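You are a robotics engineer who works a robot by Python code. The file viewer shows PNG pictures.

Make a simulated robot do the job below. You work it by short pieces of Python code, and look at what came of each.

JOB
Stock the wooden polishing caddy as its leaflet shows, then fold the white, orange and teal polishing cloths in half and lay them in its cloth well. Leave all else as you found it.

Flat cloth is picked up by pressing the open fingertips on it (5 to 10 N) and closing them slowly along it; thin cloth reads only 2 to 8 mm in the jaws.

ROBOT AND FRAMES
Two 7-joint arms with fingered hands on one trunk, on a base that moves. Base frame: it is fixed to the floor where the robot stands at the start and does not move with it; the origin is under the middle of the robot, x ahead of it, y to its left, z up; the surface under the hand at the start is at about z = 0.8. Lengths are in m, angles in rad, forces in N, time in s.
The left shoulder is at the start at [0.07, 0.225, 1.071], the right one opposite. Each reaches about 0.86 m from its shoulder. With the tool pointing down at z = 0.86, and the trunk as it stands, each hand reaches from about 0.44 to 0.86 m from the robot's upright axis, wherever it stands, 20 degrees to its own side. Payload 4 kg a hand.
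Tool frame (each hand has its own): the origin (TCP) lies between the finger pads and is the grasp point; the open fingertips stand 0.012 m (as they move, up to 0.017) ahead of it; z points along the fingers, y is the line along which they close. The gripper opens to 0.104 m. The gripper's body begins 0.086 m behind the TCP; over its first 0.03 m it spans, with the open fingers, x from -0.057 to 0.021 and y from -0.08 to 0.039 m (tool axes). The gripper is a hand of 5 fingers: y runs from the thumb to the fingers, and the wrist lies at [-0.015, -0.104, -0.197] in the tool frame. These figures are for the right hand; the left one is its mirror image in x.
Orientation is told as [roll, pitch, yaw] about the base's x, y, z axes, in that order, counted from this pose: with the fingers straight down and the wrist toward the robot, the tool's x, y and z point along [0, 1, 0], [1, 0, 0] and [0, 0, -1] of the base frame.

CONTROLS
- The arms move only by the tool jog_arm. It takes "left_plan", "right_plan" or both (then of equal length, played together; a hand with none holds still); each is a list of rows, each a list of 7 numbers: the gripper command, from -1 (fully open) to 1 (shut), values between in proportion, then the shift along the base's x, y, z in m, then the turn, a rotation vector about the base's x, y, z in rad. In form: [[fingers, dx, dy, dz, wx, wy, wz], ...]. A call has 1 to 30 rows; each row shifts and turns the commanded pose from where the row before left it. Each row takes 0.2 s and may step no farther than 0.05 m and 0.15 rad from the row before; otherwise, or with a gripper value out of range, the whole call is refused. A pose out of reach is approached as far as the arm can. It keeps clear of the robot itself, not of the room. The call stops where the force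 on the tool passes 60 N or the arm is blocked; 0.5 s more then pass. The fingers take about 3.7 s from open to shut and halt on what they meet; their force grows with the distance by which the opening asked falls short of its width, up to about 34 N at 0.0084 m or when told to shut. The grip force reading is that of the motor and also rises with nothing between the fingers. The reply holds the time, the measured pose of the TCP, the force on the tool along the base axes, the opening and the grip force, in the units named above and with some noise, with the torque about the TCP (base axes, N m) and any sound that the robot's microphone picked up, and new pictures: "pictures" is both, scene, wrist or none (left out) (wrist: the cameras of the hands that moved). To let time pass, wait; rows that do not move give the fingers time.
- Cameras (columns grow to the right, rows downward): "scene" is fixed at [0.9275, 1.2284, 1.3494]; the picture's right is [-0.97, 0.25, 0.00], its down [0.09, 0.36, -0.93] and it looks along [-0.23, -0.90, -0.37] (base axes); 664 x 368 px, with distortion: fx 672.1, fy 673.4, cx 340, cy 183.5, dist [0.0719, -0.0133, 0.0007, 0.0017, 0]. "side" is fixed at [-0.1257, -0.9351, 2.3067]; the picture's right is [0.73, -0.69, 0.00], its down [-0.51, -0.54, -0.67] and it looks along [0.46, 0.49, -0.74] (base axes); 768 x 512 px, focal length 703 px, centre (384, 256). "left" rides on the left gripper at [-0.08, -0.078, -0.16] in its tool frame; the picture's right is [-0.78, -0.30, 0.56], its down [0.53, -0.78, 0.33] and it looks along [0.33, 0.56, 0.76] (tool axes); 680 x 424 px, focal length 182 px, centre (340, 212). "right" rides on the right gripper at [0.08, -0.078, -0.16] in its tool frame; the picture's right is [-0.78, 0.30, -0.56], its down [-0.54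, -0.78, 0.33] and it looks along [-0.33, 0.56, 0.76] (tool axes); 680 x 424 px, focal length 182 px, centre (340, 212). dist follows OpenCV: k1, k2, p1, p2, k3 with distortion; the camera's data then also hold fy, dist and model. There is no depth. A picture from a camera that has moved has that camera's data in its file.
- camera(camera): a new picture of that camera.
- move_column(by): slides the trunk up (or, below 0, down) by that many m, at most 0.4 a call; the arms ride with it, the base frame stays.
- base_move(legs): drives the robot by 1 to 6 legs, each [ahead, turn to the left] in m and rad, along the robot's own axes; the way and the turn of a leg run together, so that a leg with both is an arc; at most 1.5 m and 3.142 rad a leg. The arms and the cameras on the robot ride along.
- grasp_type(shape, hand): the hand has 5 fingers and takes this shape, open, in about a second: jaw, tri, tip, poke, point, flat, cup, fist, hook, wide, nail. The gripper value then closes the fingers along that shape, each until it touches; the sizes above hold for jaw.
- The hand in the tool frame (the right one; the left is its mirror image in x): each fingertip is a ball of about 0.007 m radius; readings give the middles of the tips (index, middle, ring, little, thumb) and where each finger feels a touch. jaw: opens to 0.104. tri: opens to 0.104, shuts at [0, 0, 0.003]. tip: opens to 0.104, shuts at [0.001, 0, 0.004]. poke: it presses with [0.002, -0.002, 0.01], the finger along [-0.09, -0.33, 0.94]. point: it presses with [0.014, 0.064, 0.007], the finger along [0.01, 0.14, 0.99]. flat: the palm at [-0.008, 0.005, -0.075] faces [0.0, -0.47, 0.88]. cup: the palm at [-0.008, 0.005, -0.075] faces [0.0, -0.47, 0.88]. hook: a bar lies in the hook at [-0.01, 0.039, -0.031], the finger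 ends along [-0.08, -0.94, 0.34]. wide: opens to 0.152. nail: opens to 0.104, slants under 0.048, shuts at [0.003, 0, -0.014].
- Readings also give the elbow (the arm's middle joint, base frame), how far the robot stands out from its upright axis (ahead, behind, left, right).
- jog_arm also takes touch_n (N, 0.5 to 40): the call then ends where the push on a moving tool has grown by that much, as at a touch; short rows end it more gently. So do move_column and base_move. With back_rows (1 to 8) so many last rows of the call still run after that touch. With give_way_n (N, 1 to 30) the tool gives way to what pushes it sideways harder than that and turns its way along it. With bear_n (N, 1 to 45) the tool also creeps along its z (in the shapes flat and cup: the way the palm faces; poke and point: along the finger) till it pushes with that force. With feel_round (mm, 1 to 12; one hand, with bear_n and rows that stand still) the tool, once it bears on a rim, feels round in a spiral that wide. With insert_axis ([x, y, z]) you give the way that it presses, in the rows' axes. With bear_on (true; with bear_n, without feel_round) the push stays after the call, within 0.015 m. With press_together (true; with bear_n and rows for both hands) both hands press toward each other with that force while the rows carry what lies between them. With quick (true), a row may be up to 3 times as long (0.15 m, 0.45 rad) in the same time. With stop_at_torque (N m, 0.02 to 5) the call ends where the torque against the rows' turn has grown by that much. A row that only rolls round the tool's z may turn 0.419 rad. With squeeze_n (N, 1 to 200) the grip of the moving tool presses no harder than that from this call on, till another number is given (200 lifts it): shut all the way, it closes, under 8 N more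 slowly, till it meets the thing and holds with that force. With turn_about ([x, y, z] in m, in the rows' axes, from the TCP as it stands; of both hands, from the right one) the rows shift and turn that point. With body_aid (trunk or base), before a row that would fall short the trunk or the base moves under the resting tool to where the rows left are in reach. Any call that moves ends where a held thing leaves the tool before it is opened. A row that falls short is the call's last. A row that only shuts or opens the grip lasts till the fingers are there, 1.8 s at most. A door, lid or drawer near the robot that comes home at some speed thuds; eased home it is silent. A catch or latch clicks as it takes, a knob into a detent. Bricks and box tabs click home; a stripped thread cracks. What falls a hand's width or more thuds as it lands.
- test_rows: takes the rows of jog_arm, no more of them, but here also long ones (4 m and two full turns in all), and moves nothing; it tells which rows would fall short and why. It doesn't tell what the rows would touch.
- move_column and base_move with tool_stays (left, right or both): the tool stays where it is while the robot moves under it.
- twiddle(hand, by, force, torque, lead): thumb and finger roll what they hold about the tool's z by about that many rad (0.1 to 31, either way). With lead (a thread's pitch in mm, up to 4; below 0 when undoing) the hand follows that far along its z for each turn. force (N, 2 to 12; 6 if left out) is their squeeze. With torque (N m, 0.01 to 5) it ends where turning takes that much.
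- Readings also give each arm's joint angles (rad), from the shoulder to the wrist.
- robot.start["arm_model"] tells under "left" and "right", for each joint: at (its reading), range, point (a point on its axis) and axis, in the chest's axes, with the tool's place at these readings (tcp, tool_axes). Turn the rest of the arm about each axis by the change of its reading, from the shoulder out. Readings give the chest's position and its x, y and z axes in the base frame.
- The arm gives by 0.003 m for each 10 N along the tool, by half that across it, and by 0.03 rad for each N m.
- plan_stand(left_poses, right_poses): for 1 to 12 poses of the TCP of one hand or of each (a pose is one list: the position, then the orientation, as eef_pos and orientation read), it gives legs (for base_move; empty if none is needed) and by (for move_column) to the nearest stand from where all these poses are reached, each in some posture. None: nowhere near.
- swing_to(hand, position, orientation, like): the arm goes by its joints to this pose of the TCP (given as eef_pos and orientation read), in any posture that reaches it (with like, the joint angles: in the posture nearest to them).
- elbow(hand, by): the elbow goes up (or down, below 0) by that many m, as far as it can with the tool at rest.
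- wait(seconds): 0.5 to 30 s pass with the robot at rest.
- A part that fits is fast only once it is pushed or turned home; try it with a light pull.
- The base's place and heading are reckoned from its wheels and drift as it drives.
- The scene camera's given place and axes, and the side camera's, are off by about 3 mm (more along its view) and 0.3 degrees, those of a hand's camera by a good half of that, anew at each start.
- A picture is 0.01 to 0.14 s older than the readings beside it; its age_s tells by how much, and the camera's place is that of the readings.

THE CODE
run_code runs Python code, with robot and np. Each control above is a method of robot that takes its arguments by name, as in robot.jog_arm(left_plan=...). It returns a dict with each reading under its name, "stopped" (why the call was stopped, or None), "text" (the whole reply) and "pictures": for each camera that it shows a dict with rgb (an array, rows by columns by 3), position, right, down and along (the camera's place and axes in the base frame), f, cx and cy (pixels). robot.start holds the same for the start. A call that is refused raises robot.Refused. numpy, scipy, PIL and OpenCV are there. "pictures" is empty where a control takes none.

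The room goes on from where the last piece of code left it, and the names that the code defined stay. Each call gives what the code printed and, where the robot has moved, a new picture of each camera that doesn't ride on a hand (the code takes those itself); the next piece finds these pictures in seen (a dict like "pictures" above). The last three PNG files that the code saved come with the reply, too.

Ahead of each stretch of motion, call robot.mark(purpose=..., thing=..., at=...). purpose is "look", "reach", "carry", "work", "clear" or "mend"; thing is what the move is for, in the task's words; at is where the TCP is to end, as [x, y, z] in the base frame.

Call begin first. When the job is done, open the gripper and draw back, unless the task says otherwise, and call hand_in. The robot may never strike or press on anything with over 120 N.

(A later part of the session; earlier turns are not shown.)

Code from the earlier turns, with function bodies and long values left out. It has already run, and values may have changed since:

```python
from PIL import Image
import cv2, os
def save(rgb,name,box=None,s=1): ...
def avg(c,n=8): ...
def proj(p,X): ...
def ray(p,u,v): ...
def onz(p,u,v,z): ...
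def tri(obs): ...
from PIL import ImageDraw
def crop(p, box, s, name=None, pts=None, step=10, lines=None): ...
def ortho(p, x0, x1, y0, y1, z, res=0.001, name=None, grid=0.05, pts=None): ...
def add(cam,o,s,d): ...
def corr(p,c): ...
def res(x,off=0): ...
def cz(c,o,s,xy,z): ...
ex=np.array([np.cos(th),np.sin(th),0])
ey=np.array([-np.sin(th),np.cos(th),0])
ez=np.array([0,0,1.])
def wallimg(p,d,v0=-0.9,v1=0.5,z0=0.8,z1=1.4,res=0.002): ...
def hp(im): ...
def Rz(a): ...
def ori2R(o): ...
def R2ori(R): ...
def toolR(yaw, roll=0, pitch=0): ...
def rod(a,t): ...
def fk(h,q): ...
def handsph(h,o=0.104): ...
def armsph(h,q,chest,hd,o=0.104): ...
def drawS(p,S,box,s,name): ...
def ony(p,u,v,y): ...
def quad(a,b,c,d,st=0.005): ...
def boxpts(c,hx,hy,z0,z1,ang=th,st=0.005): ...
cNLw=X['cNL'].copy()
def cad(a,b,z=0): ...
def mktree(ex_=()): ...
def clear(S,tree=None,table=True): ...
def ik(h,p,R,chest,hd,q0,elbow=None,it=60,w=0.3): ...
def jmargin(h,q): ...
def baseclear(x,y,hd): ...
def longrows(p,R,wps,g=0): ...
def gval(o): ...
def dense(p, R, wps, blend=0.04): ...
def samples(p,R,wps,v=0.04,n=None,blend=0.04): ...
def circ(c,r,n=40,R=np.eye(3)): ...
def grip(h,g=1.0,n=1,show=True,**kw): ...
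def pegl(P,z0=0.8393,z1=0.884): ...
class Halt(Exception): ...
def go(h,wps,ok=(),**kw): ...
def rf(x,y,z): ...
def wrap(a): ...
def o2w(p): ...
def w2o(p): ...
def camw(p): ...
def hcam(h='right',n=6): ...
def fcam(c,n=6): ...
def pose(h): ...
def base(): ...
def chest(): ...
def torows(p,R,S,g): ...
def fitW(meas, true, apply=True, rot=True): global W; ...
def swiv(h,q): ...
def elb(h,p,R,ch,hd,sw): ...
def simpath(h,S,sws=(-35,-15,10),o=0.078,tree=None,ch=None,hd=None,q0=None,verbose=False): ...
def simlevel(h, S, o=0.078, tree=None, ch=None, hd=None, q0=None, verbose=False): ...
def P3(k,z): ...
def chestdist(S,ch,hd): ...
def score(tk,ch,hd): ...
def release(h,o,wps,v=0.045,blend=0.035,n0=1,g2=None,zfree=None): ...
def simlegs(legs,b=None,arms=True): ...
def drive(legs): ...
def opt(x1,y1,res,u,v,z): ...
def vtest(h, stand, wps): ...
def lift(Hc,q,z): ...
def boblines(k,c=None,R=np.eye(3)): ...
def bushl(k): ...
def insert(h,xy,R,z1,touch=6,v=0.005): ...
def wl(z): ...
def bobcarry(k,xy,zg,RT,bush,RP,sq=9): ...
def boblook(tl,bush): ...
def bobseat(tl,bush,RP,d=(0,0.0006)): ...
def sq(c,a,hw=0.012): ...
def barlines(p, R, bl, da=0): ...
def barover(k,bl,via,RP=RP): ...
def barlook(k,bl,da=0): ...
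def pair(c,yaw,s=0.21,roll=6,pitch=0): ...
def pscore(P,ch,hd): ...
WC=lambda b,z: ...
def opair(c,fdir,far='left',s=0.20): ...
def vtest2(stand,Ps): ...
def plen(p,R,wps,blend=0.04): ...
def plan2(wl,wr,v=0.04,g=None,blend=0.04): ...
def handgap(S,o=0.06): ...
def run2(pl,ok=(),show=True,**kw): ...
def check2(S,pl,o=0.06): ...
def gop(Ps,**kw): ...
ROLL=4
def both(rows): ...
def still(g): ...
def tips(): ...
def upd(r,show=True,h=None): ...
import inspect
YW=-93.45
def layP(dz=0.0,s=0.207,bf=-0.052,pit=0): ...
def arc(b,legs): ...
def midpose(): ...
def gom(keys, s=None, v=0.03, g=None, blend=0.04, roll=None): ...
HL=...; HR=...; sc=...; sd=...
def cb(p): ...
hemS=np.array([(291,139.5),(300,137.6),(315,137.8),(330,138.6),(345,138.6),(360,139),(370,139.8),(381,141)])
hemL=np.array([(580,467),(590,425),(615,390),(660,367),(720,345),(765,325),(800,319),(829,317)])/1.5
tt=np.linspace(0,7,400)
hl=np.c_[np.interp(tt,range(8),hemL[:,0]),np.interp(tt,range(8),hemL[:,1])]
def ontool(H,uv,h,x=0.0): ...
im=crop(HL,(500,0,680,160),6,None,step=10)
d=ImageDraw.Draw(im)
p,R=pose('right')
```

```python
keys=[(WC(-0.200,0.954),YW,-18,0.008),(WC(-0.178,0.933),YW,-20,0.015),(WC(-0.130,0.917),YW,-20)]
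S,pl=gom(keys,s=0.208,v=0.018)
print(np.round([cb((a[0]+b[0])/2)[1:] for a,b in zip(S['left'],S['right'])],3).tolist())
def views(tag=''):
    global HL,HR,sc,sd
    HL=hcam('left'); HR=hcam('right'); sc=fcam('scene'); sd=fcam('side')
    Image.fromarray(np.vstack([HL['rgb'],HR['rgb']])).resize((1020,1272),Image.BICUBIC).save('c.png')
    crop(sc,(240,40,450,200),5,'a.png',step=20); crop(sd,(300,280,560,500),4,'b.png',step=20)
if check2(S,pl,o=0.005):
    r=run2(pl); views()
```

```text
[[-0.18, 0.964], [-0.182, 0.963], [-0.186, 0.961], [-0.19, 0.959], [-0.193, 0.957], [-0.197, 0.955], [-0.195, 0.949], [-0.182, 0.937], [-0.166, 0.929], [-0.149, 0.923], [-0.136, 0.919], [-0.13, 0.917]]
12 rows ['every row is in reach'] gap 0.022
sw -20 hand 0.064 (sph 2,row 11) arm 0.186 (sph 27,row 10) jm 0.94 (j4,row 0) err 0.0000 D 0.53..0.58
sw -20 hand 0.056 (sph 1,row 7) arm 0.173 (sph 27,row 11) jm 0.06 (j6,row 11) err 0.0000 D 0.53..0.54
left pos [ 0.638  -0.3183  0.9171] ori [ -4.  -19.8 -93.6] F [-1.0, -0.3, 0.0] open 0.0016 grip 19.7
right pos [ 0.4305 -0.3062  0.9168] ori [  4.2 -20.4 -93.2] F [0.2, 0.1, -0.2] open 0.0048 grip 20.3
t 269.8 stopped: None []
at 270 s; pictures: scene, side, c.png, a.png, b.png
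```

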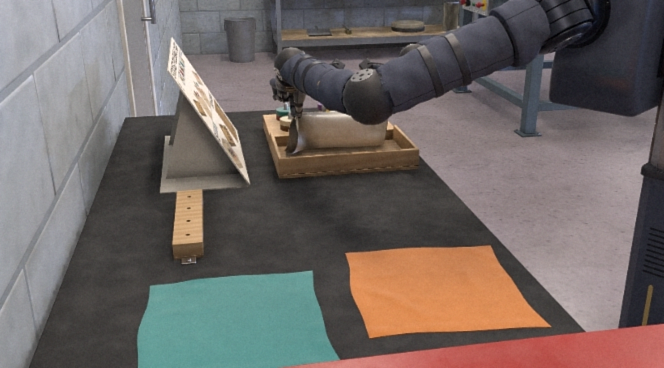

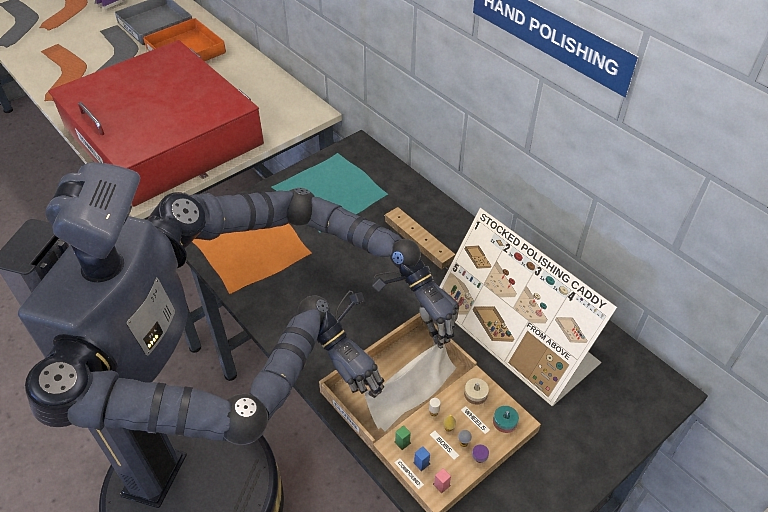

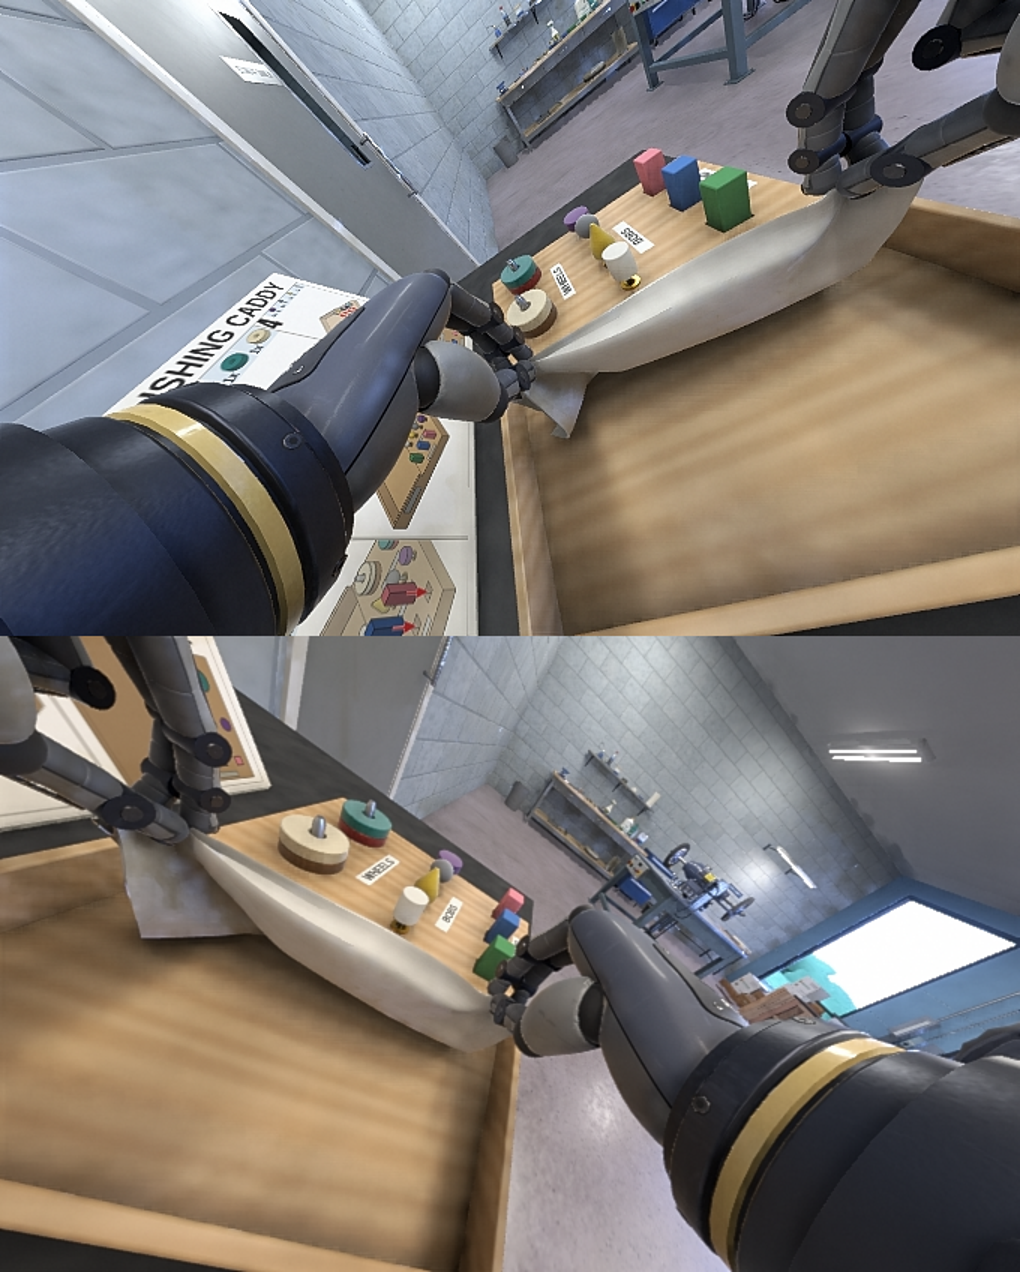

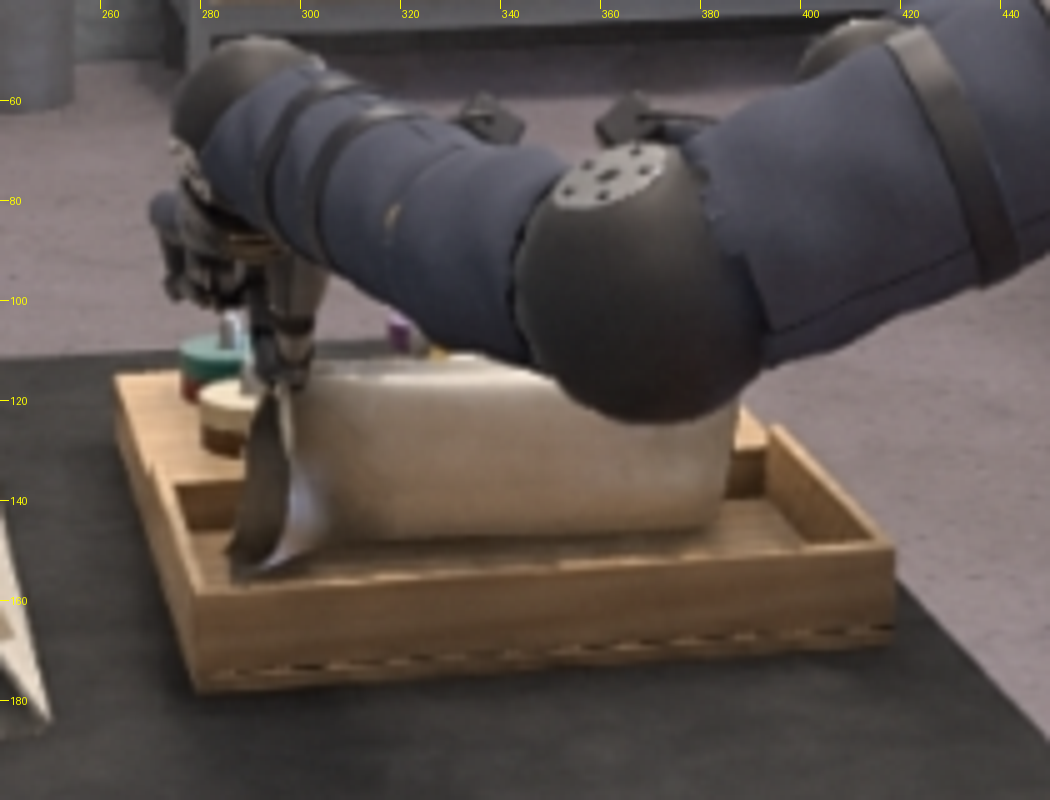

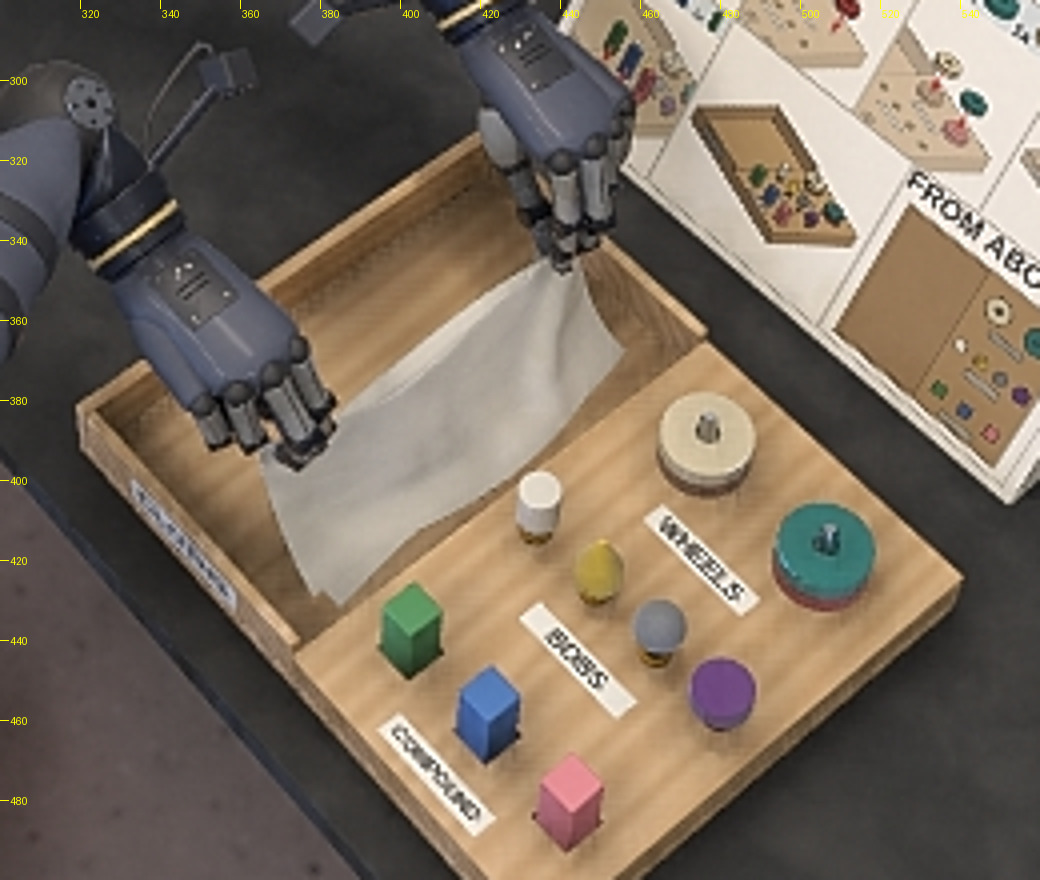

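```python
crop(HL,(320,220,440,320),8,'a.png',step=10); crop(HR,(50,110,200,230),7,'b.png',step=10); crop(sc,(270,100,340,170),12,'c.png',step=10)
for nm,obs in {'leadL':[(HL,(378.7,291.3)),(HR,(94.7,200.7)),(sc,(291,154.5))],'trailL':[(sd,(456,367.5)),(sc,(285.5,150))]}.items():
    q,e=tri(obs); print(nm,cb(q),e)
for u in [(456,367.5),(443,381),(425,400),(404,412),(385,431),(378,428.5)]: print(cb(onz(sd,*u,0.814)))
print([cb(onz(HR,*u,0.814)).tolist() for u in[(94.7,200.7),(130,201),(168,198)]],[cb(onz(HL,*u,0.814)).tolist() for u in[(378.7,291.3),(385,270),(392,250)]])
```

```text
leadL [ 0.284 -0.124  0.816] [[-1.5, 0.4], [1.8, 0.8], [1.2, 0.2]]
trailL [ 0.296 -0.167  0.815] [[-0.5, 0.3], [-0.5, -0.2]]
[ 0.298 -0.166  0.814]
[ 0.247 -0.174  0.814]
[ 0.177 -0.185  0.814]
[ 0.117 -0.177  0.814]
[ 0.051 -0.186  0.814]
[ 0.042 -0.171  0.814]
[[0.286, -0.125, 0.814], [0.269, -0.14, 0.814], [0.25, -0.165, 0.814]] [[0.282, -0.124, 0.814], [0.264, -0.149, 0.814], [0.243, -0.174, 0.814]]
at 270 s; pictures: a.png, b.png, c.png
```

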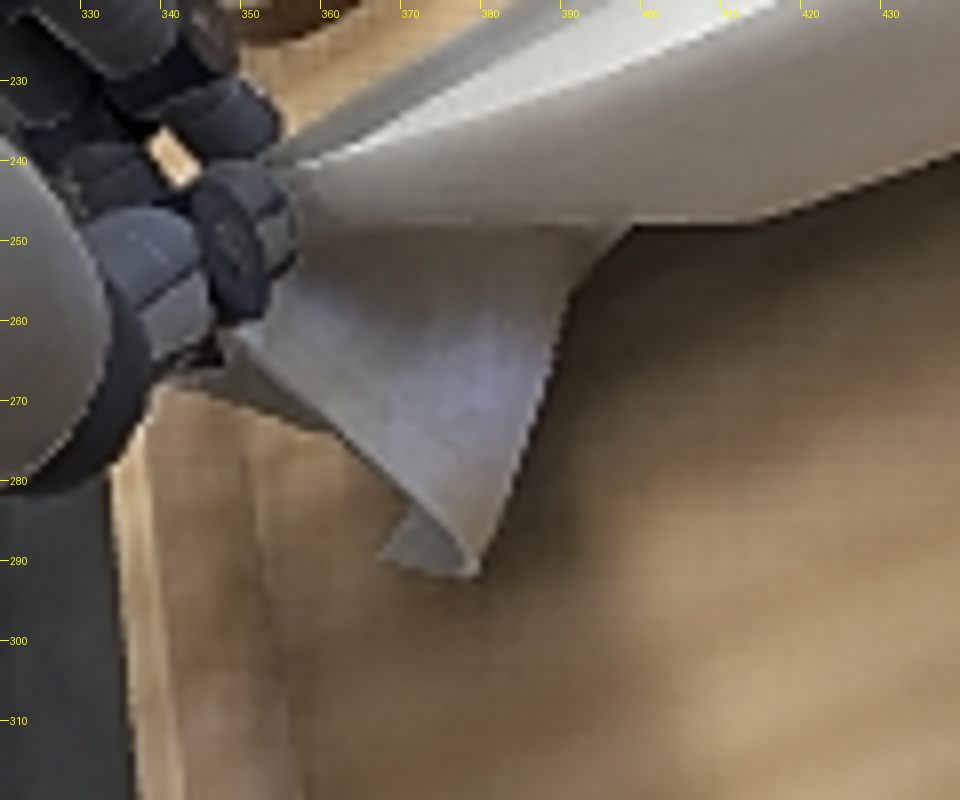

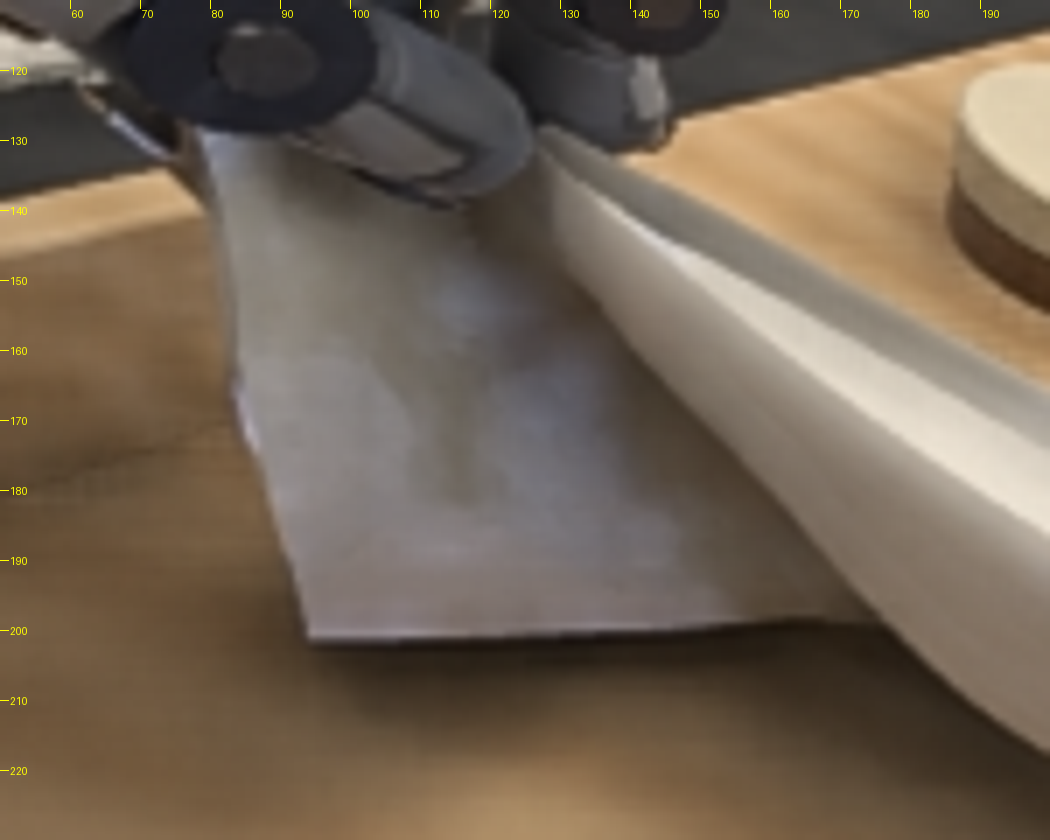

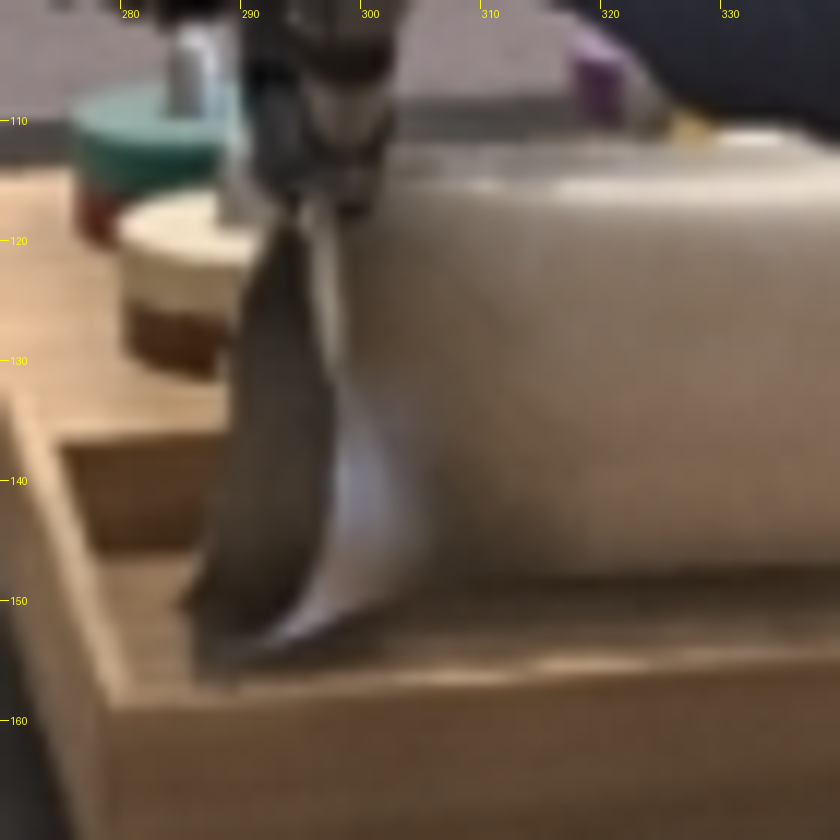

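```python
keys=[(WC(-0.082,0.895),YW,-18,0.02),(WC(-0.050,0.864),YW,-11,0.02),(WC(-0.049,0.832),YW,-4)]
S,pl=gom(keys,s=0.208,v=0.02)
print(np.round([cb((a[0]+b[0])/2)[1:] for a,b in zip(S['left'],S['right'])],3).tolist())
if check2(S,pl,o=0.005):
    r=run2(pl); views()
```

```text
[[-0.124, 0.914], [-0.11, 0.908], [-0.094, 0.9], [-0.078, 0.89], [-0.064, 0.878], [-0.053, 0.863], [-0.05, 0.849], [-0.049, 0.837], [-0.049, 0.832]]
9 rows ['every row is in reach'] gap 0.023
sw -20 hand -0.004 (sph 12,row 8) arm 0.162 (sph 27,row 8) jm 1.07 (j4,row 4) err 0.0000 D 0.51..0.53
sw -20 hand -0.004 (sph 12,row 8) arm 0.137 (sph 27,row 8) jm 0.03 (j6,row 2) err 0.0000 D 0.53..0.54
left pos [ 0.6433 -0.2375  0.8332] ori [ -3.9  -3.8 -93.5] F [-0.9, -0.7, 0.3] open 0.0 grip 19.5
right pos [ 0.4355 -0.2247  0.8324] ori [  4.1  -3.7 -93.5] F [2.1, -0.3, 0.9] open 0.0048 grip 20.5
t 272.2 stopped: None []
at 272 s; pictures: scene, side, c.png, a.png, b.png
```

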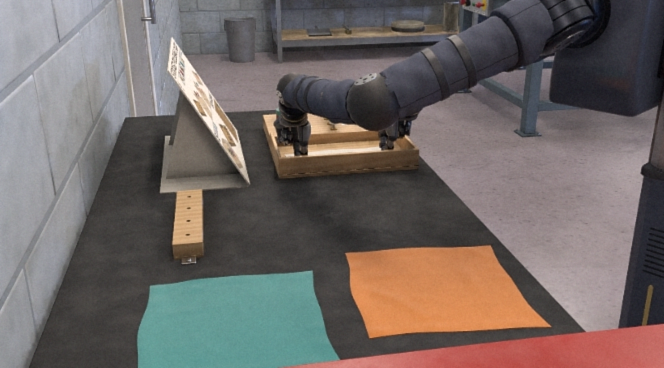

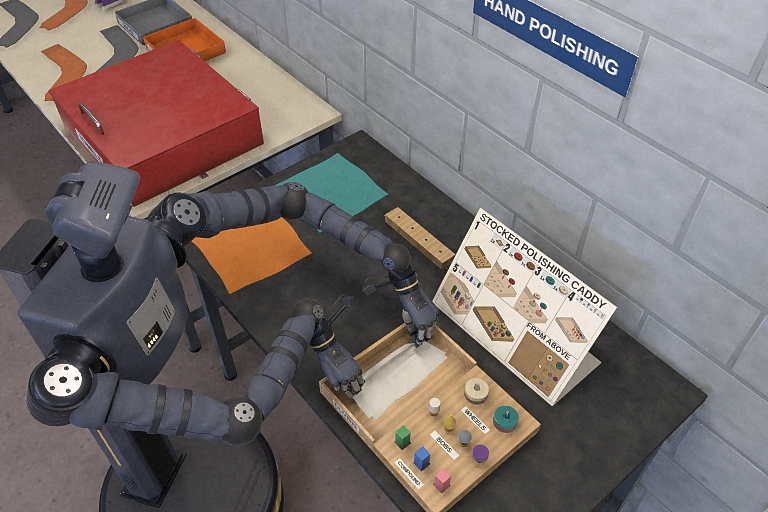

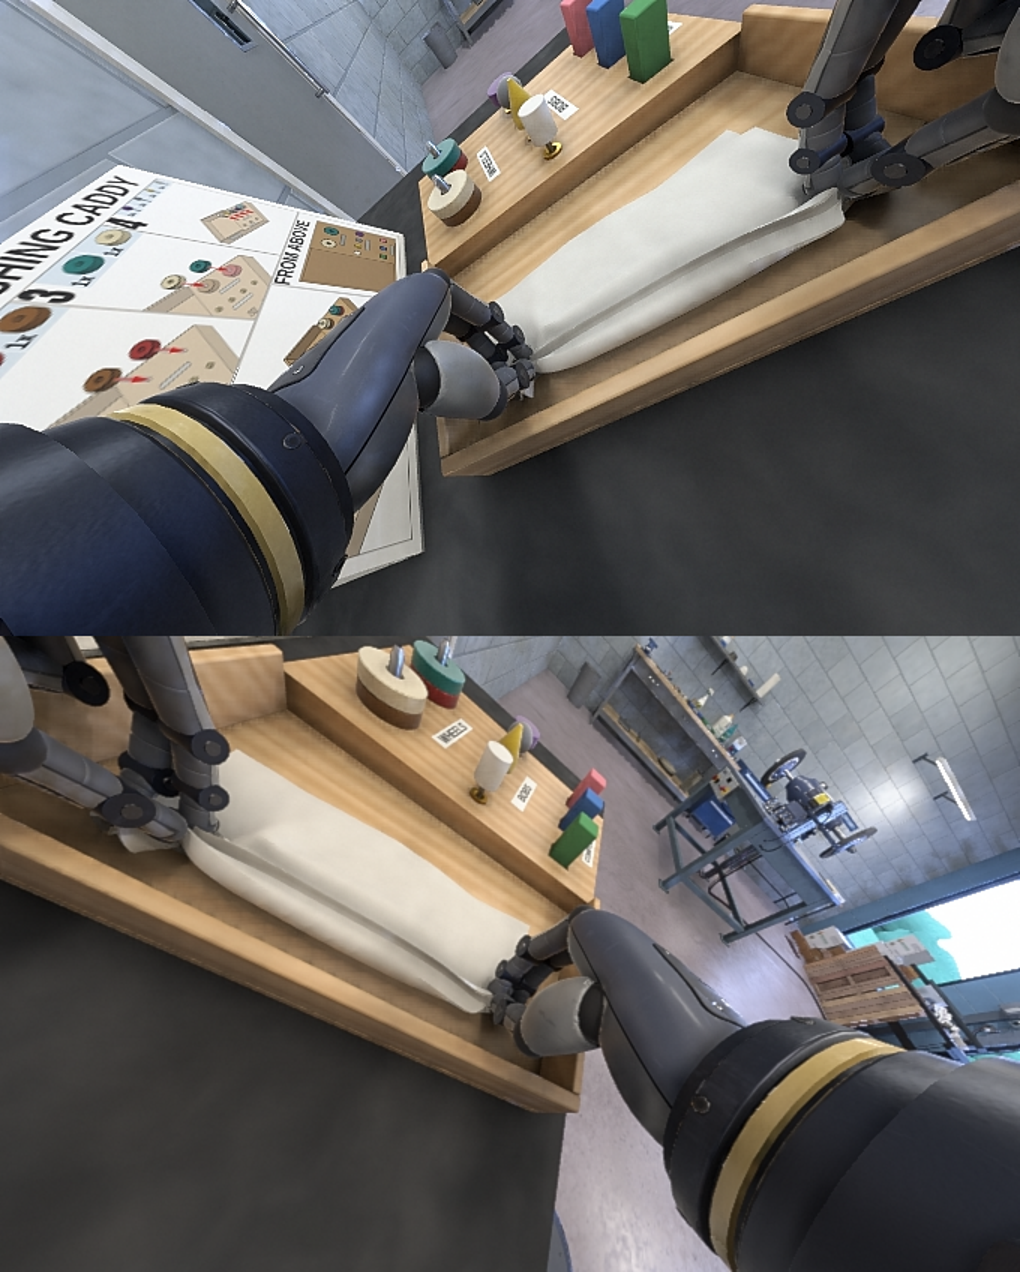

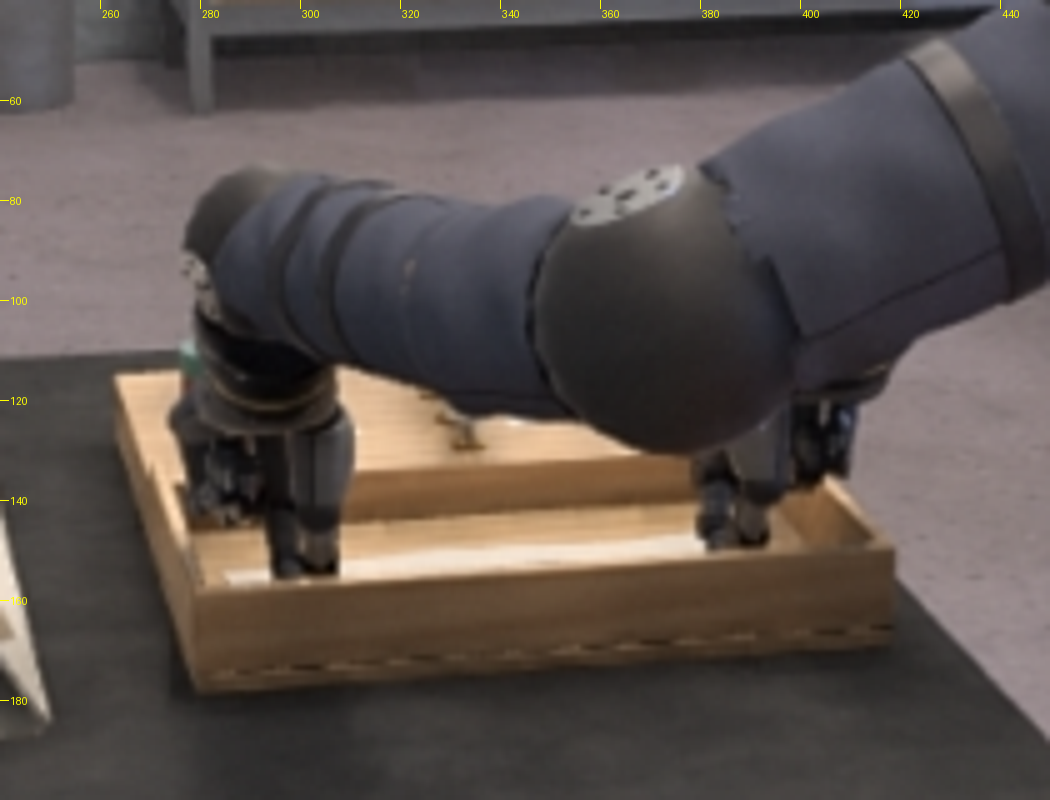

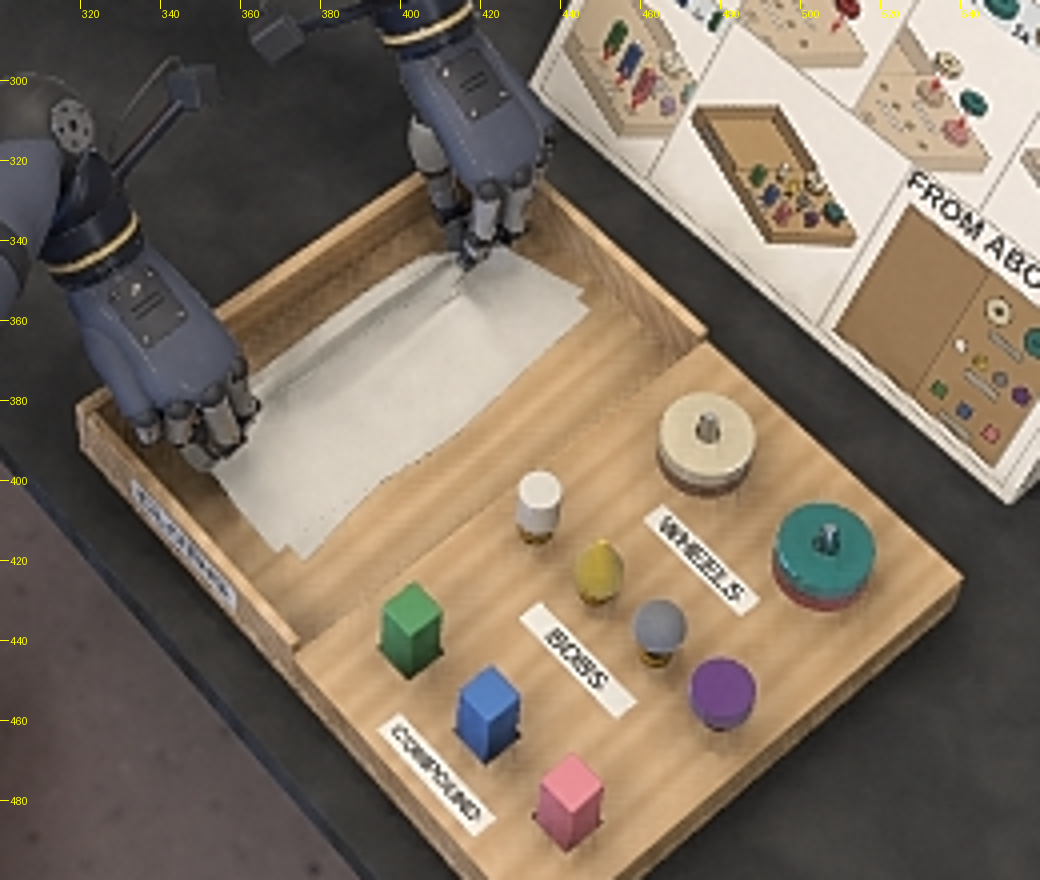

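```python
b0=base(); zc=chest()[2]
OC=np.array([0.5407,0.340,0.8155])
Po=[pair(OC+[0,0,0.10],-7.5,roll=ROLL),pair(OC+[0,0,-0.006],-7.5,roll=ROLL),pair(OC+[0,0,0.2],-7.5,roll=ROLL)]
for hd in(-14,-10,-6,-2,2,6,10,14):
    t=vtest2([b0[0],b0[1],np.radians(hd),zc],Po)
    print(hd,[round(float(pscore(P,np.r_[b0[:2],zc],np.radians(hd))),2) for P in Po],t)
```

```text
-14 [0.84, 1.37, 0.72] ['every row is in reach']
-10 [0.95, 1.46, 0.71] ['every row is in reach']
-6 [1.07, 1.58, 0.57] ['every row is in reach']
-2 [1.01, 1.7, 0.43] ['every row is in reach']
2 [0.88, 1.6, 0.3] ['every row is in reach']
6 [0.75, 1.48, 0.16] ['every row is in reach']
10 [0.63, 1.36, 0.03] ['every row is in reach']
14 [0.51, 1.25, -0.09] ['every row is in reach']
at 272 s; pictures: scene, side
```

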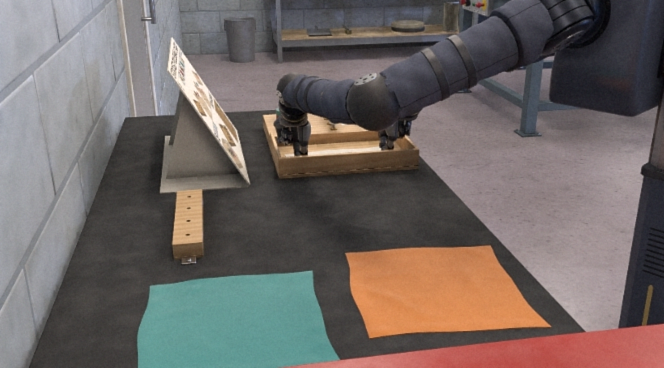

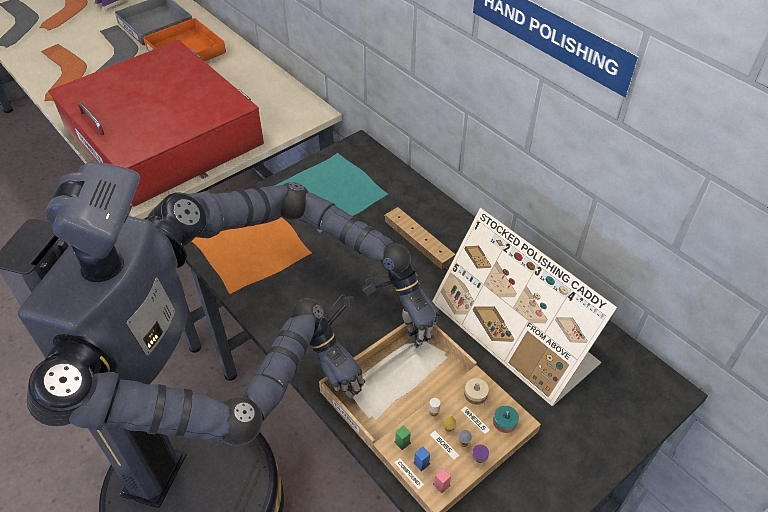

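```python
def rel(c,yaw,bt,b=None):
    # where a pose wanted at stand bt lies while the base is still at b
    b=base() if b is None else b; d=b[2]-bt[2]
    return Rz(d)@(np.array(c,float)-np.r_[bt[:2],0])+np.r_[b[:2],0], yaw+np.degrees(d)
bt=np.r_[b0[:2],np.radians(-8)]
c1,y1=rel(OC+[0,0,0.115],-7.5,bt); print(c1,y1)
c0=midpose()[0]
S,pl=gom([(c0+[0,0.002,0.04],YW,-2,0.02),(WC(-0.01,0.915),YW+8,0,0.03),(c1,y1,0)],s=0.21,v=0.03)
for h in S:
    for i,row in enumerate(pl[h+'_plan']): row[0]=gval(0.024) if S[h][i][0][2]<0.885 else gval(0.06)
    pl[h+'_plan']=[still(gval(0.024))]*2+pl[h+'_plan']
print(np.round([cb((a[0]+b[0])/2) for a,b in zip(S['left'],S['right'])],3).tolist())
if check2(S,pl,o=0.024):
    robot.mark(purpose='clear',thing='white polishing cloth',at=[float(a) for a in w2o(c1)])
    r=run2(pl); views()
```

```text
[ 0.52414244 -0.10888918  0.9305    ] -58.922035479301535
[[0.165, -0.048, 0.843], [0.165, -0.045, 0.867], [0.165, -0.03, 0.892], [0.164, -0.01, 0.911], [0.16, 0.007, 0.918], [0.156, 0.023, 0.921], [0.152, 0.038, 0.924], [0.147, 0.054, 0.927], [0.144, 0.067, 0.929], [0.142, 0.072, 0.93]]
12 rows ['every row is in reach'] gap 0.024
sw -20 hand 0.003 (sph 12,row 0) arm 0.172 (sph 27,row 0) jm 0.32 (j4,row 9) err 0.0000 D 0.33..0.52
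sw -20 hand 0.003 (sph 12,row 0) arm 0.148 (sph 27,row 0) jm 0.10 (j6,row 3) err 0.0000 D 0.46..0.54
left pos [ 0.614  -0.0545  0.9296] ori [ -4.1  -0.6 -59.3] F [0.3, 1.7, 0.2] open 0.0588 grip 0.1
right pos [ 0.4344 -0.1632  0.9299] ori [  3.9   0.  -59. ] F [0.0, 0.8, 0.6] open 0.0588 grip 0.0
t 275.9 stopped: None []
at 276 s; pictures: scene, side, c.png, a.png, b.png
```

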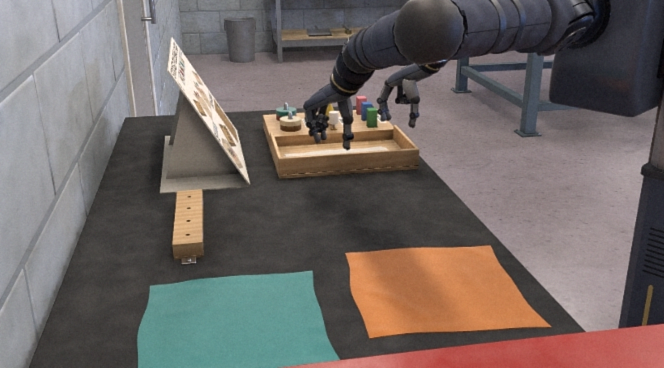

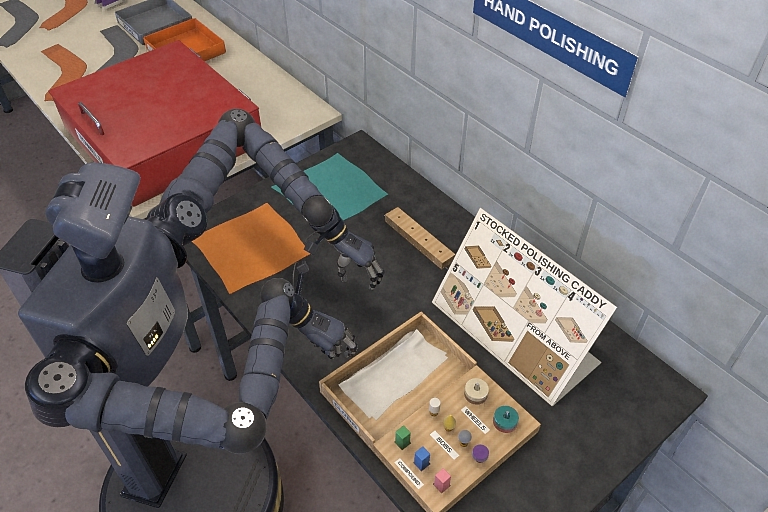

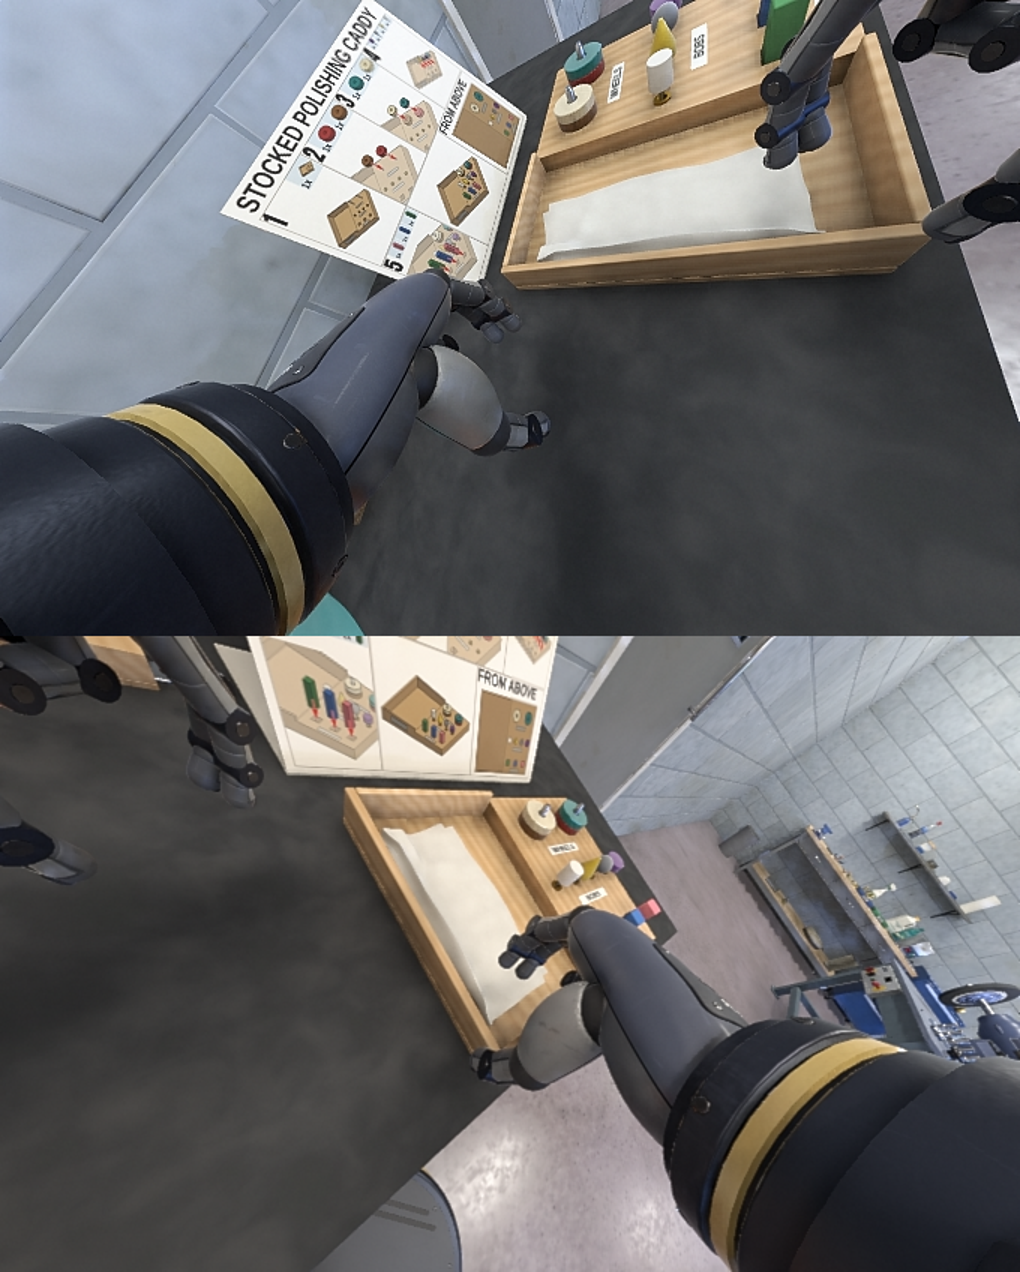

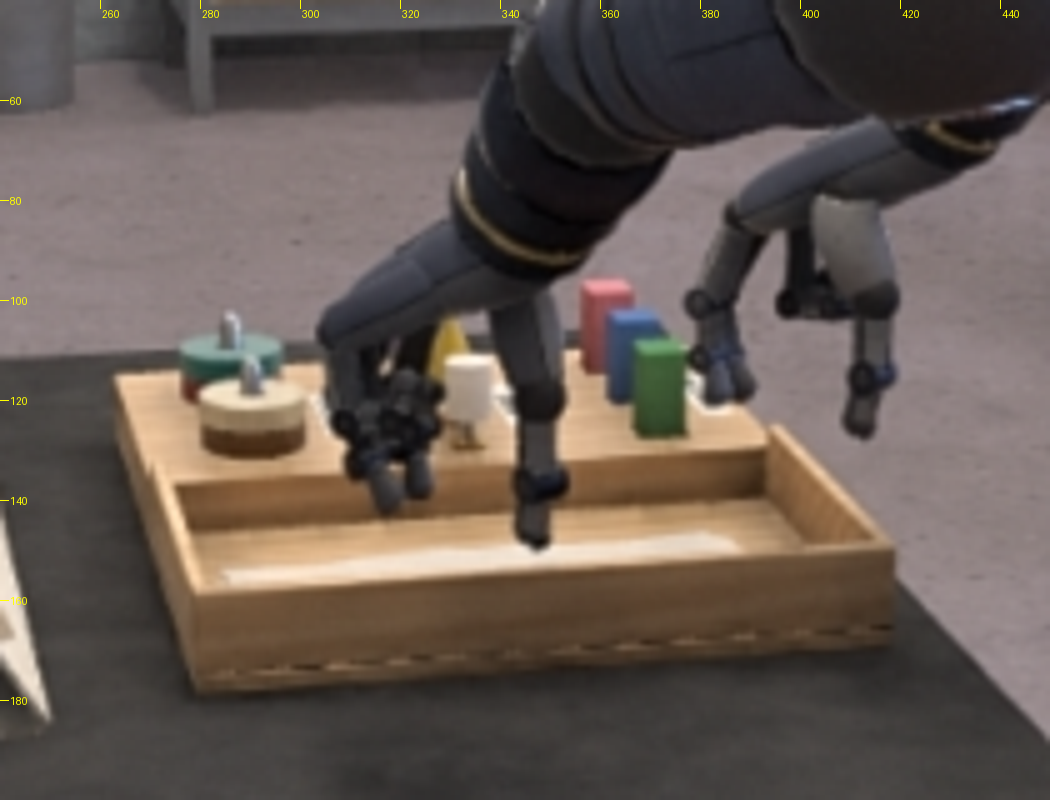

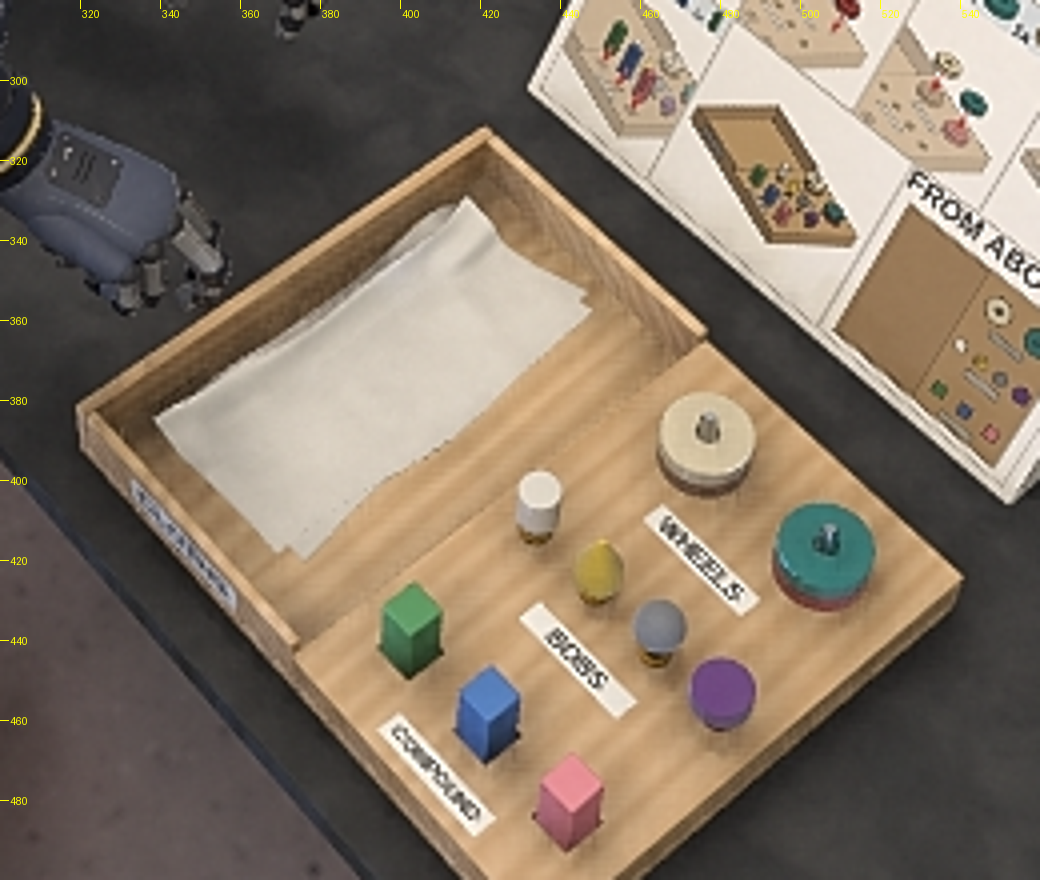

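```python
def wellview(p,z=0.815,res=0.0004,name=None):
    # up = +a, left = +b (caddy axes)
    A_=np.arange(0.34,-0.01,-res); B_=np.arange(0.01,-0.22,-res); AA,BB=np.meshgrid(A_,B_,indexing='ij')
    Q=cNLw+AA.reshape(-1,1)*ex+BB.reshape(-1,1)*ey+z*ez
    uv=(proj(p,Q)-0.5).reshape(AA.shape+(2,)).astype(np.float32)
    im=Image.fromarray(cv2.remap(p['rgb'],uv[...,0],uv[...,1],cv2.INTER_CUBIC)); d=ImageDraw.Draw(im,'RGBA')
    for a in np.arange(0,0.34,0.05): r_=(0.34-a)/res; d.line([(0,r_),(im.width,r_)],fill=(255,0,0,50)); d.text((2,r_),'%.2f'%a,fill=(255,255,0))
    for b in np.arange(0,-0.22,-0.05): c=(0.01-b)/res; d.line([(c,0),(c,im.height)],fill=(255,0,0,50)); d.text((c+2,2),'%.2f'%b,fill=(255,255,0))
    return im
sd=fcam('side',12)
Image.fromarray(np.hstack([np.array(wellview(p)) for p in(sd,HL,HR)])).save('a.png')
crop(HR,(235,100,365,270),6,'b.png',step=20); crop(HL,(340,90,570,190),5,'c.png',step=20)
```

```text
at 276 s; pictures: a.png, b.png, c.png
```

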